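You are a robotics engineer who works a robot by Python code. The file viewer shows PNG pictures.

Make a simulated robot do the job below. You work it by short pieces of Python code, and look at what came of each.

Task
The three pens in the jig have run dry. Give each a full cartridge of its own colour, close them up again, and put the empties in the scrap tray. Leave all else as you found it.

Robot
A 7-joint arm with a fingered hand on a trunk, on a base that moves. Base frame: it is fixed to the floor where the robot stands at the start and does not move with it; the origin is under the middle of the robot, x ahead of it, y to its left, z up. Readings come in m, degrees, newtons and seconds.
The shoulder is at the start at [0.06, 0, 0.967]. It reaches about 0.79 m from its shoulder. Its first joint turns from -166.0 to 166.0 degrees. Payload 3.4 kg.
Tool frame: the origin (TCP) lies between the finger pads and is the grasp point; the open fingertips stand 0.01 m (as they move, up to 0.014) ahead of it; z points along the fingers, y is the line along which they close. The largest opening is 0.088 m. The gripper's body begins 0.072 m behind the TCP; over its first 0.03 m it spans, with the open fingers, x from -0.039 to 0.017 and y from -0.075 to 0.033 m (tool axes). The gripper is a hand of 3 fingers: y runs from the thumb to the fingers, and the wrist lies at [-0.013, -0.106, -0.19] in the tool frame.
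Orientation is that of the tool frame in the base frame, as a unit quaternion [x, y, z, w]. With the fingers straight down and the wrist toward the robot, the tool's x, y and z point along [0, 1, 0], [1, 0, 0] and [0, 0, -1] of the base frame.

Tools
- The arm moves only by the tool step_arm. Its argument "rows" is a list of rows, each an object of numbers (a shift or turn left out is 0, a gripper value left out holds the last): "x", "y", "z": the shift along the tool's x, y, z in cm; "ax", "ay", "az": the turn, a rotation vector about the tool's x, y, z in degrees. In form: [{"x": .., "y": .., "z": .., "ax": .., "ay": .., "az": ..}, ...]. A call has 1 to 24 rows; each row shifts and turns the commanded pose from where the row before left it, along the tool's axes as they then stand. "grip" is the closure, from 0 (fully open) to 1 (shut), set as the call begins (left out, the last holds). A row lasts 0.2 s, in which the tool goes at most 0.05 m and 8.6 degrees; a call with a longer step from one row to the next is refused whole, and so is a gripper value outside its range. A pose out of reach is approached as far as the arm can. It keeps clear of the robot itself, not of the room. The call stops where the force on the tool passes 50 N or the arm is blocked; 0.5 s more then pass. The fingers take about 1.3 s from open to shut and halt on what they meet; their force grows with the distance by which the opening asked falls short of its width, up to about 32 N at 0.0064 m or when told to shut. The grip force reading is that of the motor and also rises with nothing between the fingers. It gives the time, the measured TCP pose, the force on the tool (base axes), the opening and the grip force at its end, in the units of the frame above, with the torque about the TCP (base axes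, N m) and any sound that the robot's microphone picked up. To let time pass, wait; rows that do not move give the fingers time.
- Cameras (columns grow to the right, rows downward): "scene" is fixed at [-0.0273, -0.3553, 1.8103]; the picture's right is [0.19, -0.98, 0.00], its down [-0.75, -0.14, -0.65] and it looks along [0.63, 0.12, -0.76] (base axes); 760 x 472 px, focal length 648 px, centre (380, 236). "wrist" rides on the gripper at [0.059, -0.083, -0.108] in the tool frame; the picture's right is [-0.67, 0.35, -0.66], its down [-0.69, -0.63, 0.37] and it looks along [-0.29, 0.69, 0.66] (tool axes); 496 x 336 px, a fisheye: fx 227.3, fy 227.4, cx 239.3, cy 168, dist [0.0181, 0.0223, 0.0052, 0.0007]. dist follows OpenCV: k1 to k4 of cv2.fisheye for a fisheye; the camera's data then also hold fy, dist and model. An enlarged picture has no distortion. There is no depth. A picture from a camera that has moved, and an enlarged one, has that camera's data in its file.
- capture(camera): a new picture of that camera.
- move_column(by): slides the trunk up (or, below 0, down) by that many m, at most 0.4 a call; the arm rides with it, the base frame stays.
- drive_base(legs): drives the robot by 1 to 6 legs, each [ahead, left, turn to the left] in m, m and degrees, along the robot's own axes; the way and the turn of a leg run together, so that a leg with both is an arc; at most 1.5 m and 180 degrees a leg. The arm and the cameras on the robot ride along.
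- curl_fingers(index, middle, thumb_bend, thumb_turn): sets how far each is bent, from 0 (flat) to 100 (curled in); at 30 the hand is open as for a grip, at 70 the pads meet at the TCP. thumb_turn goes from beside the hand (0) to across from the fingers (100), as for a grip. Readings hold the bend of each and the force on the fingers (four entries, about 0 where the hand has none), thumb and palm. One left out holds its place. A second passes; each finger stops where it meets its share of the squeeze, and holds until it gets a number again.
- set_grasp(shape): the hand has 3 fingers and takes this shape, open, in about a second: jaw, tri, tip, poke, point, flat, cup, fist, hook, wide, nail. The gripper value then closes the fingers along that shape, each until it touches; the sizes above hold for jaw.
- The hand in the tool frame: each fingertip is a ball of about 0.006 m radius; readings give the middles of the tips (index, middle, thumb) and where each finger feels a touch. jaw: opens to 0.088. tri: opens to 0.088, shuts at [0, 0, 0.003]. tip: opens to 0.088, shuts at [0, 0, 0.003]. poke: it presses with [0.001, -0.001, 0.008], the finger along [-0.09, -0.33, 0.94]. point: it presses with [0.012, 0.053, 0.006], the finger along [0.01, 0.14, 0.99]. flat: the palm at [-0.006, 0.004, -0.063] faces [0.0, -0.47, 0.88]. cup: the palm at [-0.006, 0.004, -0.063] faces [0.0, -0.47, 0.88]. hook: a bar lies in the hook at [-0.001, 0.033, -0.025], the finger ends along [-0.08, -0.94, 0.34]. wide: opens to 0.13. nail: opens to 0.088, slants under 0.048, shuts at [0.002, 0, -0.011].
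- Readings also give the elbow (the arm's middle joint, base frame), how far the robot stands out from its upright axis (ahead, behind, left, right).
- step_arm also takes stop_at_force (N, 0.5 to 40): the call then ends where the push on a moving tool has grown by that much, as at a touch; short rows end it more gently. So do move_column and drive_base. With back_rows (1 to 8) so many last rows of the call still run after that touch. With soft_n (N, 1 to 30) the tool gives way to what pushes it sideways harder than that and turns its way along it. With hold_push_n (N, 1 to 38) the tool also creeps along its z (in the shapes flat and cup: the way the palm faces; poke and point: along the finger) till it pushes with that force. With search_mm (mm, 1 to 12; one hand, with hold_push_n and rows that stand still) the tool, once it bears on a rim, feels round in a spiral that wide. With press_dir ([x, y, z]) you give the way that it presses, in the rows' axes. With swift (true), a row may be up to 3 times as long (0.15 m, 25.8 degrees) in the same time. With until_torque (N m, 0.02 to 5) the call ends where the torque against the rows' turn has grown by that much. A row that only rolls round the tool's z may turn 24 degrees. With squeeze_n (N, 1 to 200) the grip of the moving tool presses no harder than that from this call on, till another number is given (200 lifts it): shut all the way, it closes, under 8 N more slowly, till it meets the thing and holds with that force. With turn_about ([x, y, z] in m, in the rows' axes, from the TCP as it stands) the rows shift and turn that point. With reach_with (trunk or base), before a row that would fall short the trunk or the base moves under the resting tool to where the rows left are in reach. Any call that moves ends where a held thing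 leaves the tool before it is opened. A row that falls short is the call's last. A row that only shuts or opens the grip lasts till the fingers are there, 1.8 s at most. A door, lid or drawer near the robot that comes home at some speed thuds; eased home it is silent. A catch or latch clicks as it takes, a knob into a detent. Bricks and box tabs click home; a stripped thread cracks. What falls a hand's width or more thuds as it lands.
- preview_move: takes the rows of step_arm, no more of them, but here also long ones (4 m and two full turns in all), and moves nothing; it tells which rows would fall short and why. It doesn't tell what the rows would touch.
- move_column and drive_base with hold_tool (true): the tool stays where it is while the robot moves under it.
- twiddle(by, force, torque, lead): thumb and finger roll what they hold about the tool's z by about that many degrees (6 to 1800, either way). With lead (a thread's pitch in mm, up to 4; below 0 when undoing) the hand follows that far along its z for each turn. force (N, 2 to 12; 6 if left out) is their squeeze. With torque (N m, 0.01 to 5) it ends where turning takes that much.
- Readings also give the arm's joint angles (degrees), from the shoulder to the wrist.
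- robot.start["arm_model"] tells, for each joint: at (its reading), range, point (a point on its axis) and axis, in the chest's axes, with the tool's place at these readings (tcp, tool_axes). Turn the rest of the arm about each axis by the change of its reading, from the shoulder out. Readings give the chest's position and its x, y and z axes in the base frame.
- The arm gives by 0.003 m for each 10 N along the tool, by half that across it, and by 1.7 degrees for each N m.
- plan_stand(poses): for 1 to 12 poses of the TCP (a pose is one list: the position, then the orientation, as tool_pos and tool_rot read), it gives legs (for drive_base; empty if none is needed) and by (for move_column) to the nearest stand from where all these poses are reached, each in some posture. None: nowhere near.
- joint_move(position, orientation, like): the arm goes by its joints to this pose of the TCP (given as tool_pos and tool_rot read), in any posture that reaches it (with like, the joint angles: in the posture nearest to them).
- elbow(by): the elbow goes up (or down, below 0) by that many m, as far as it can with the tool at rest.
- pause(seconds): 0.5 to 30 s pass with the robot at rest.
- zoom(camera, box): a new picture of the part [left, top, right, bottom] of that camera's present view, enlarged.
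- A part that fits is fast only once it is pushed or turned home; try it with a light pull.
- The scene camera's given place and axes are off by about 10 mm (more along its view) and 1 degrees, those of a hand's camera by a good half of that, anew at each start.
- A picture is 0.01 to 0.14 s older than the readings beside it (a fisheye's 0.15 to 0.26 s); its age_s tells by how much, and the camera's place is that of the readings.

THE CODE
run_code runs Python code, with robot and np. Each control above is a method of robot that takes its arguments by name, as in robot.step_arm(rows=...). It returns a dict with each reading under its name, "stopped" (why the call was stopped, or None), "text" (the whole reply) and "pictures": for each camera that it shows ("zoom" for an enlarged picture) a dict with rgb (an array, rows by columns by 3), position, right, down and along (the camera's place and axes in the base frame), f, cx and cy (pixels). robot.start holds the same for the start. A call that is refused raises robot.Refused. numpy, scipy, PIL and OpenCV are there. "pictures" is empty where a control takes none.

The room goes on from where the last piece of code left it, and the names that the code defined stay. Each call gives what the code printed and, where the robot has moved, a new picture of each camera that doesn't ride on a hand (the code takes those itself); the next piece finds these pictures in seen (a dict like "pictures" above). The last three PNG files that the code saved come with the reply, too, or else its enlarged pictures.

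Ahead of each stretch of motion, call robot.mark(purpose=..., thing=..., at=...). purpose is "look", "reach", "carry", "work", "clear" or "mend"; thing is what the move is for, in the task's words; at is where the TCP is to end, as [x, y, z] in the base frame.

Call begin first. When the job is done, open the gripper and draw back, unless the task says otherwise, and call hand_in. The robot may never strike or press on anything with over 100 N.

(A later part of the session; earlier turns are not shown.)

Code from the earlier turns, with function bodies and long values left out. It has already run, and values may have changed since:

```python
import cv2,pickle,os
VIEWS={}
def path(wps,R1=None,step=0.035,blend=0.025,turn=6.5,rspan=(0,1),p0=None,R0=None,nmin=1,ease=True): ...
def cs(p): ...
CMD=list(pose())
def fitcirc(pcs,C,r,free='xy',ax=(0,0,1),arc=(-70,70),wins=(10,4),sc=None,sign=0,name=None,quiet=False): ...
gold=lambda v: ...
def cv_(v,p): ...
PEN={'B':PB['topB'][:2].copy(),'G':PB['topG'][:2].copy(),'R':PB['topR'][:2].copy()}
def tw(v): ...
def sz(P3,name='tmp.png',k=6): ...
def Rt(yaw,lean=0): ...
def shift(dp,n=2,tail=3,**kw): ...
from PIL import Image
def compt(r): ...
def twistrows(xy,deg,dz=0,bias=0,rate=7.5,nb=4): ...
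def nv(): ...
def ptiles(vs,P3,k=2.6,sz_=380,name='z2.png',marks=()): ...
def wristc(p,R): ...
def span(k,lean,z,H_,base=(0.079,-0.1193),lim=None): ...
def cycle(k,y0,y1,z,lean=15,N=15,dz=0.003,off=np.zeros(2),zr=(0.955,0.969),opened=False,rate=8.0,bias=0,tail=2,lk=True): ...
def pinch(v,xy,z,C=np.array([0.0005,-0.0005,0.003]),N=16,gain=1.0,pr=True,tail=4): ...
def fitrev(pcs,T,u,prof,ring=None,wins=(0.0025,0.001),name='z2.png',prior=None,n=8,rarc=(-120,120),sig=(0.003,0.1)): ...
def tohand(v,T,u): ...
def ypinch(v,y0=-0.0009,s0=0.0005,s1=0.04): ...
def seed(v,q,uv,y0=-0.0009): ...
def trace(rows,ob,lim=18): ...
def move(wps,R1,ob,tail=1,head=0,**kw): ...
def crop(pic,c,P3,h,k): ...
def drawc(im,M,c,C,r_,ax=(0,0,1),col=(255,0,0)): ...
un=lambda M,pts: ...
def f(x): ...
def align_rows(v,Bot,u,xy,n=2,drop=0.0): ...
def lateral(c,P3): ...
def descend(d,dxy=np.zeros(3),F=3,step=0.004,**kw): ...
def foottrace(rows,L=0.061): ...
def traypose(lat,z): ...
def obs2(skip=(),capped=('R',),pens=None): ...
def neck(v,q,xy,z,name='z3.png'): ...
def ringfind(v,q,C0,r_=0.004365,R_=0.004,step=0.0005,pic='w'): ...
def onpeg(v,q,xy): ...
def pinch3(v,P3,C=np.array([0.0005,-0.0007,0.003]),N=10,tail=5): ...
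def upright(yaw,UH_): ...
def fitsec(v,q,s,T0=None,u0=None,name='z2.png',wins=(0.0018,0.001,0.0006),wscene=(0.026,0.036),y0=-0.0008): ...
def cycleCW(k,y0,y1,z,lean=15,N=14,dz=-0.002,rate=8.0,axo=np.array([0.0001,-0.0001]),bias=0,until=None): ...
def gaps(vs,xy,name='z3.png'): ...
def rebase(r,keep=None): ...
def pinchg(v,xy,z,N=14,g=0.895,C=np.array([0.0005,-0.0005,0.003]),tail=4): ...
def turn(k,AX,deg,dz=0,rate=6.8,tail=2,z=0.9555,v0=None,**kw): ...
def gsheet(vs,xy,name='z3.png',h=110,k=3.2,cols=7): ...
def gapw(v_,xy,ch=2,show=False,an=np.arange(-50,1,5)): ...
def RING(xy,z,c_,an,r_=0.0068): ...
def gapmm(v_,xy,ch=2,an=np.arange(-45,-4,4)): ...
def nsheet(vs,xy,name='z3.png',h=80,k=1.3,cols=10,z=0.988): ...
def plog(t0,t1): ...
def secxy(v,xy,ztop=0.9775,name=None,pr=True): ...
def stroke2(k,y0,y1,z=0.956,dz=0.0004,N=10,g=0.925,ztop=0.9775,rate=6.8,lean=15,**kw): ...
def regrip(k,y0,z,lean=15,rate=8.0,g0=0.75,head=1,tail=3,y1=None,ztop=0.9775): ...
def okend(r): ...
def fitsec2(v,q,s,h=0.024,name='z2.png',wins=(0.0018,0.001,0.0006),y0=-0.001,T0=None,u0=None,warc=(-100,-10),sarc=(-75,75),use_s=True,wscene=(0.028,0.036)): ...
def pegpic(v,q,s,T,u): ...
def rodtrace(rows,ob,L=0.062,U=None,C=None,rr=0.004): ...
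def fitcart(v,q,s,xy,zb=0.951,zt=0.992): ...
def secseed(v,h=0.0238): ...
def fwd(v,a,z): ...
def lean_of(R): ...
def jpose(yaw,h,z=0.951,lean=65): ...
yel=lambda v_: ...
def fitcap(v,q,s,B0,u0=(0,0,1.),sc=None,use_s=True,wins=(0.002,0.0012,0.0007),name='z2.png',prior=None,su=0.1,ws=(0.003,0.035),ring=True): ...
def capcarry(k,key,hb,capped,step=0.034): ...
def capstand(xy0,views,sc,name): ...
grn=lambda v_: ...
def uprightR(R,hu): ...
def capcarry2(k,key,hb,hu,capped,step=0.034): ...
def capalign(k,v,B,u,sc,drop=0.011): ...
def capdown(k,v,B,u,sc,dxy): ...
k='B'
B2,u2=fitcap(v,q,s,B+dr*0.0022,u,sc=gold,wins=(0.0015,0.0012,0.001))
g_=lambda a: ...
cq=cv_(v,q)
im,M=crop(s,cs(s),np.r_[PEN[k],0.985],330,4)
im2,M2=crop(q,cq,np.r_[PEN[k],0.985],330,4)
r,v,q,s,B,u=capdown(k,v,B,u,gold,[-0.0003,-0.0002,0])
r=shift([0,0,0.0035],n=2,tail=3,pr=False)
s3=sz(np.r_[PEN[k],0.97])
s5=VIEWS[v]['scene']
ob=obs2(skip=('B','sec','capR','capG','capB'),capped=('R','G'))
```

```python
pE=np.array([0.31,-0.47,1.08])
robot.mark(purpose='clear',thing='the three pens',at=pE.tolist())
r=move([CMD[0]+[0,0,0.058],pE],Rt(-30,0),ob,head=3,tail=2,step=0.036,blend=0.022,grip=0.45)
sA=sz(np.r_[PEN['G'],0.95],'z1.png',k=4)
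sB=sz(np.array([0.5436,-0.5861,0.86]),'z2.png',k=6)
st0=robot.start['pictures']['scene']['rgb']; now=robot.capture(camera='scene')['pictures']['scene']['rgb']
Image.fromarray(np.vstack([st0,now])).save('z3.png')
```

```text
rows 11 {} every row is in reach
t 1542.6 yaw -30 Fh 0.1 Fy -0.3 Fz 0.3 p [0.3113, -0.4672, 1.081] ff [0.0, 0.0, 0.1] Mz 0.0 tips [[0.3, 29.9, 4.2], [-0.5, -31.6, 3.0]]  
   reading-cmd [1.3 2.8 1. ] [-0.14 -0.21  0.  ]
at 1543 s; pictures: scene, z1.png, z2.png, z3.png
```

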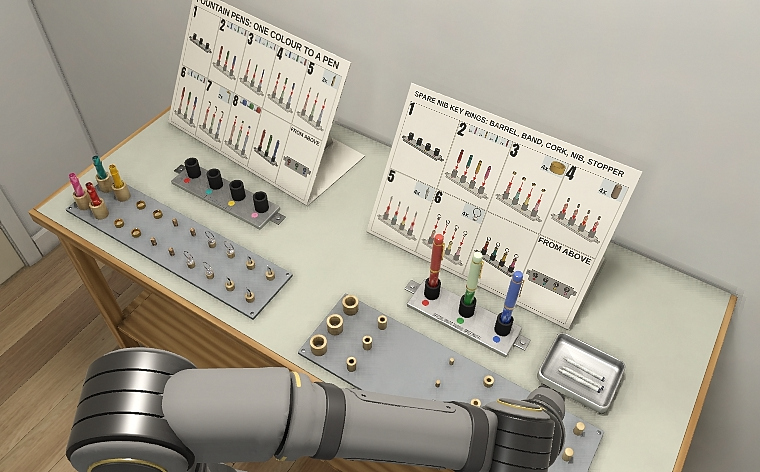

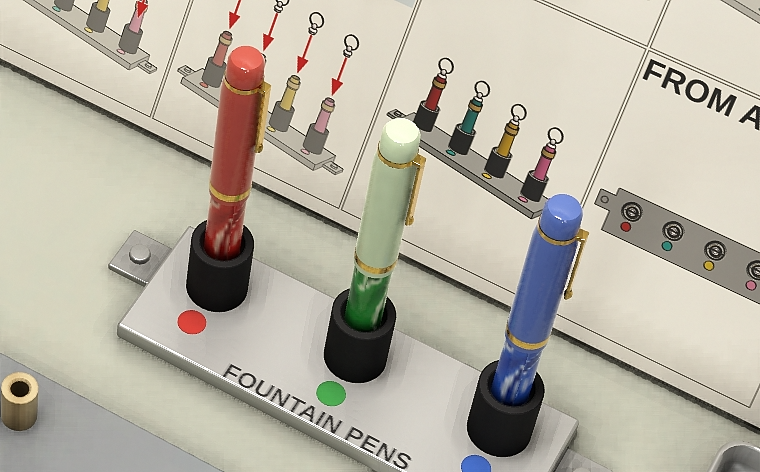

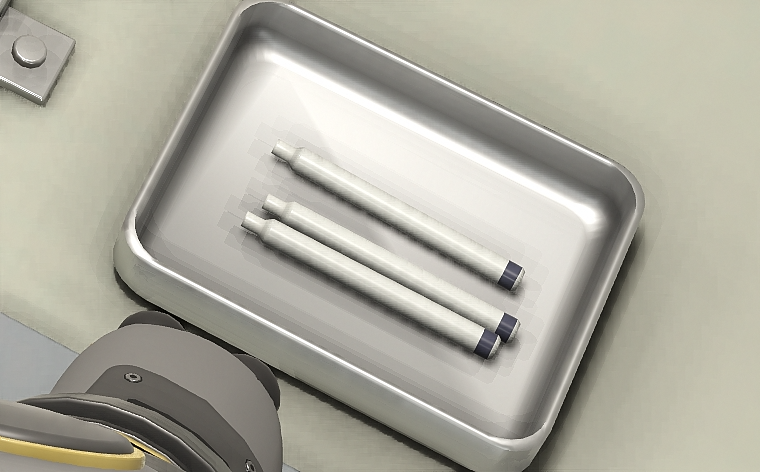

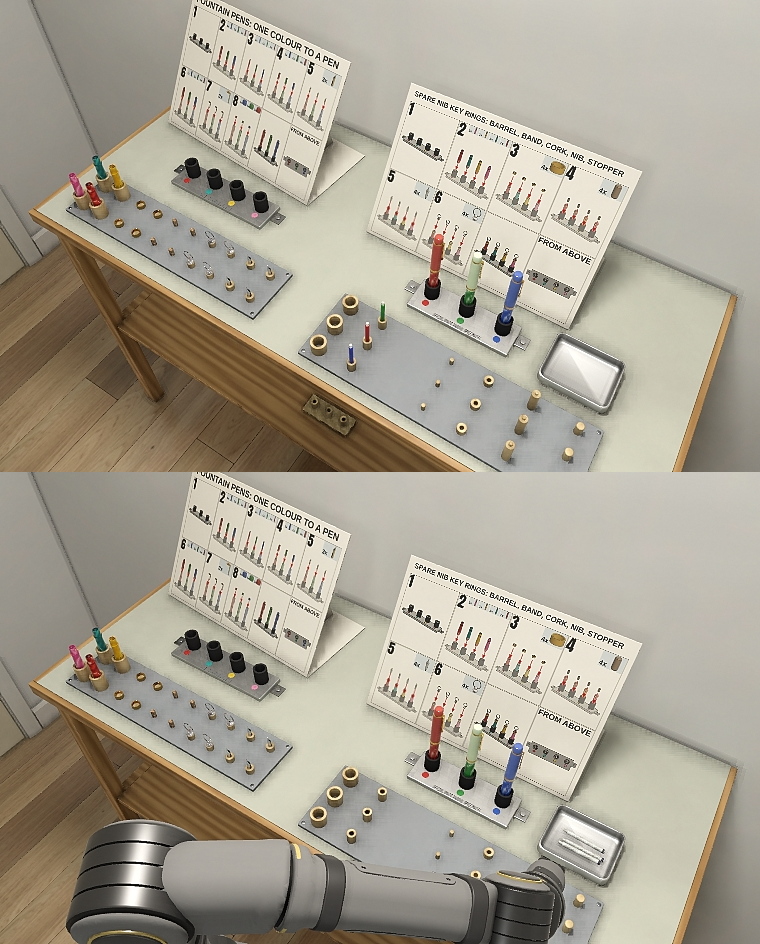

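```python
a=cv2.GaussianBlur(st0.astype(np.float32),(0,0),0.8); b=cv2.GaussianBlur(now.astype(np.float32),(0,0),0.8)
g=np.median(a[:300]/np.maximum(b[:300],1),axis=(0,1)); d=np.abs(a-b*g).max(2)
Image.fromarray(cv2.resize(np.clip(d*5,0,255).astype(np.uint8),None,fx=1.6,fy=1.6)).save('z1.png')
z=robot.zoom(camera='scene',box=[160,0,370,210])['pictures']['zoom']['rgb']; Image.fromarray(cv2.resize(z,None,fx=2,fy=2,interpolation=cv2.INTER_CUBIC)).save('z2.png')
box=(400,220,545,360); Image.fromarray(np.hstack([cv2.resize(im[box[1]:box[3],box[0]:box[2]],None,fx=4.5,fy=4.5,interpolation=cv2.INTER_CUBIC) for im in (st0,now)])).save('z3.png')
```

```text
at 1543 s; pictures: z1.png, z2.png, z3.png
```

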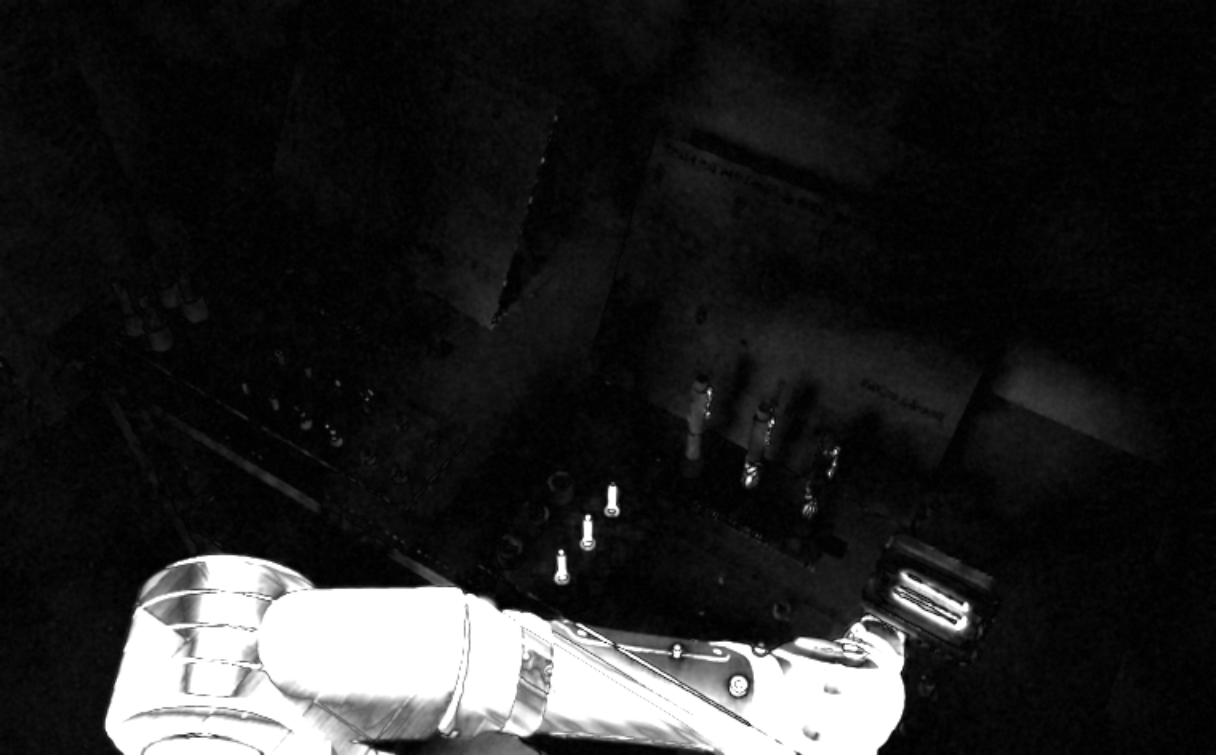

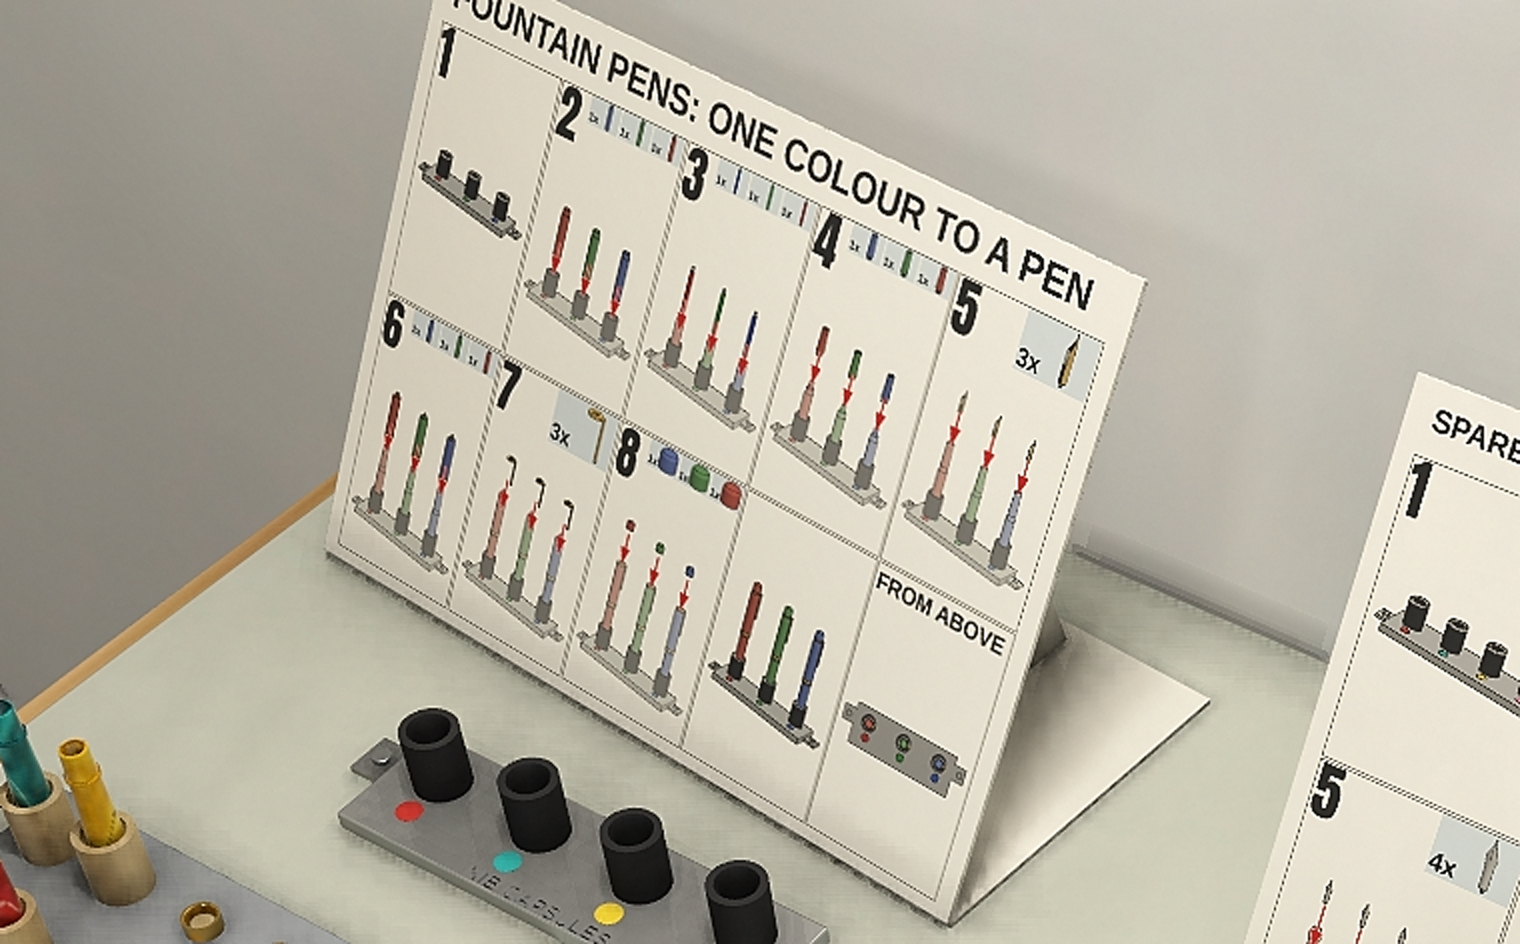

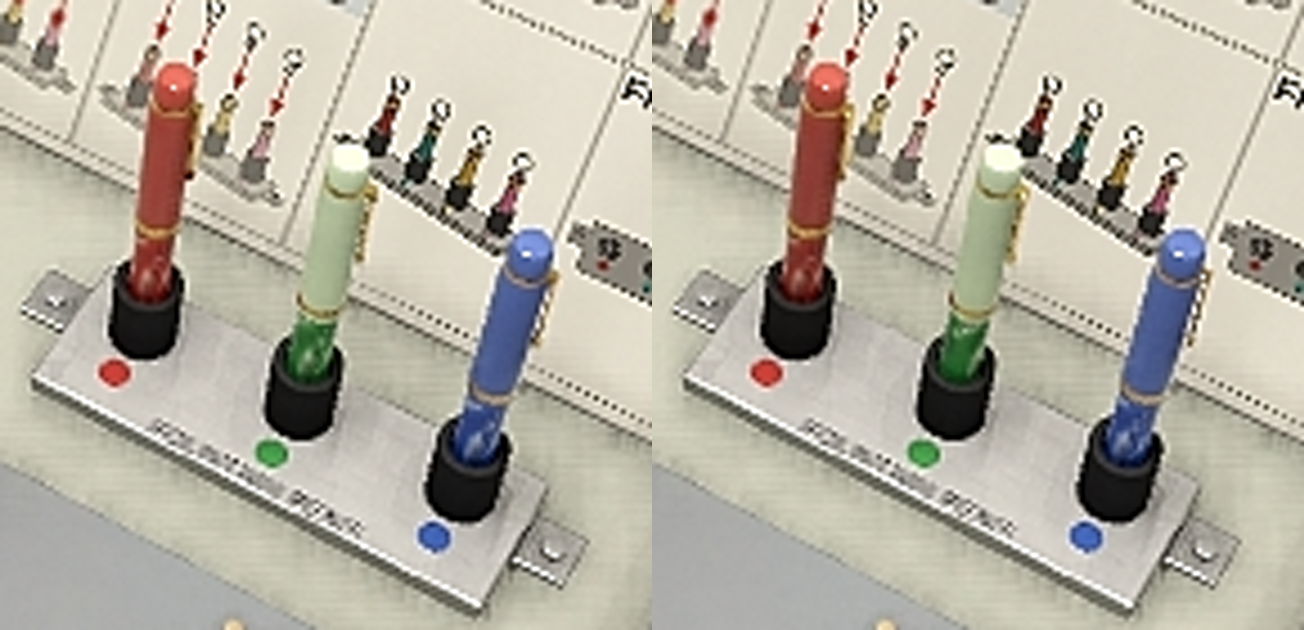

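Request:
hand_in()

```text
Handed in.
```

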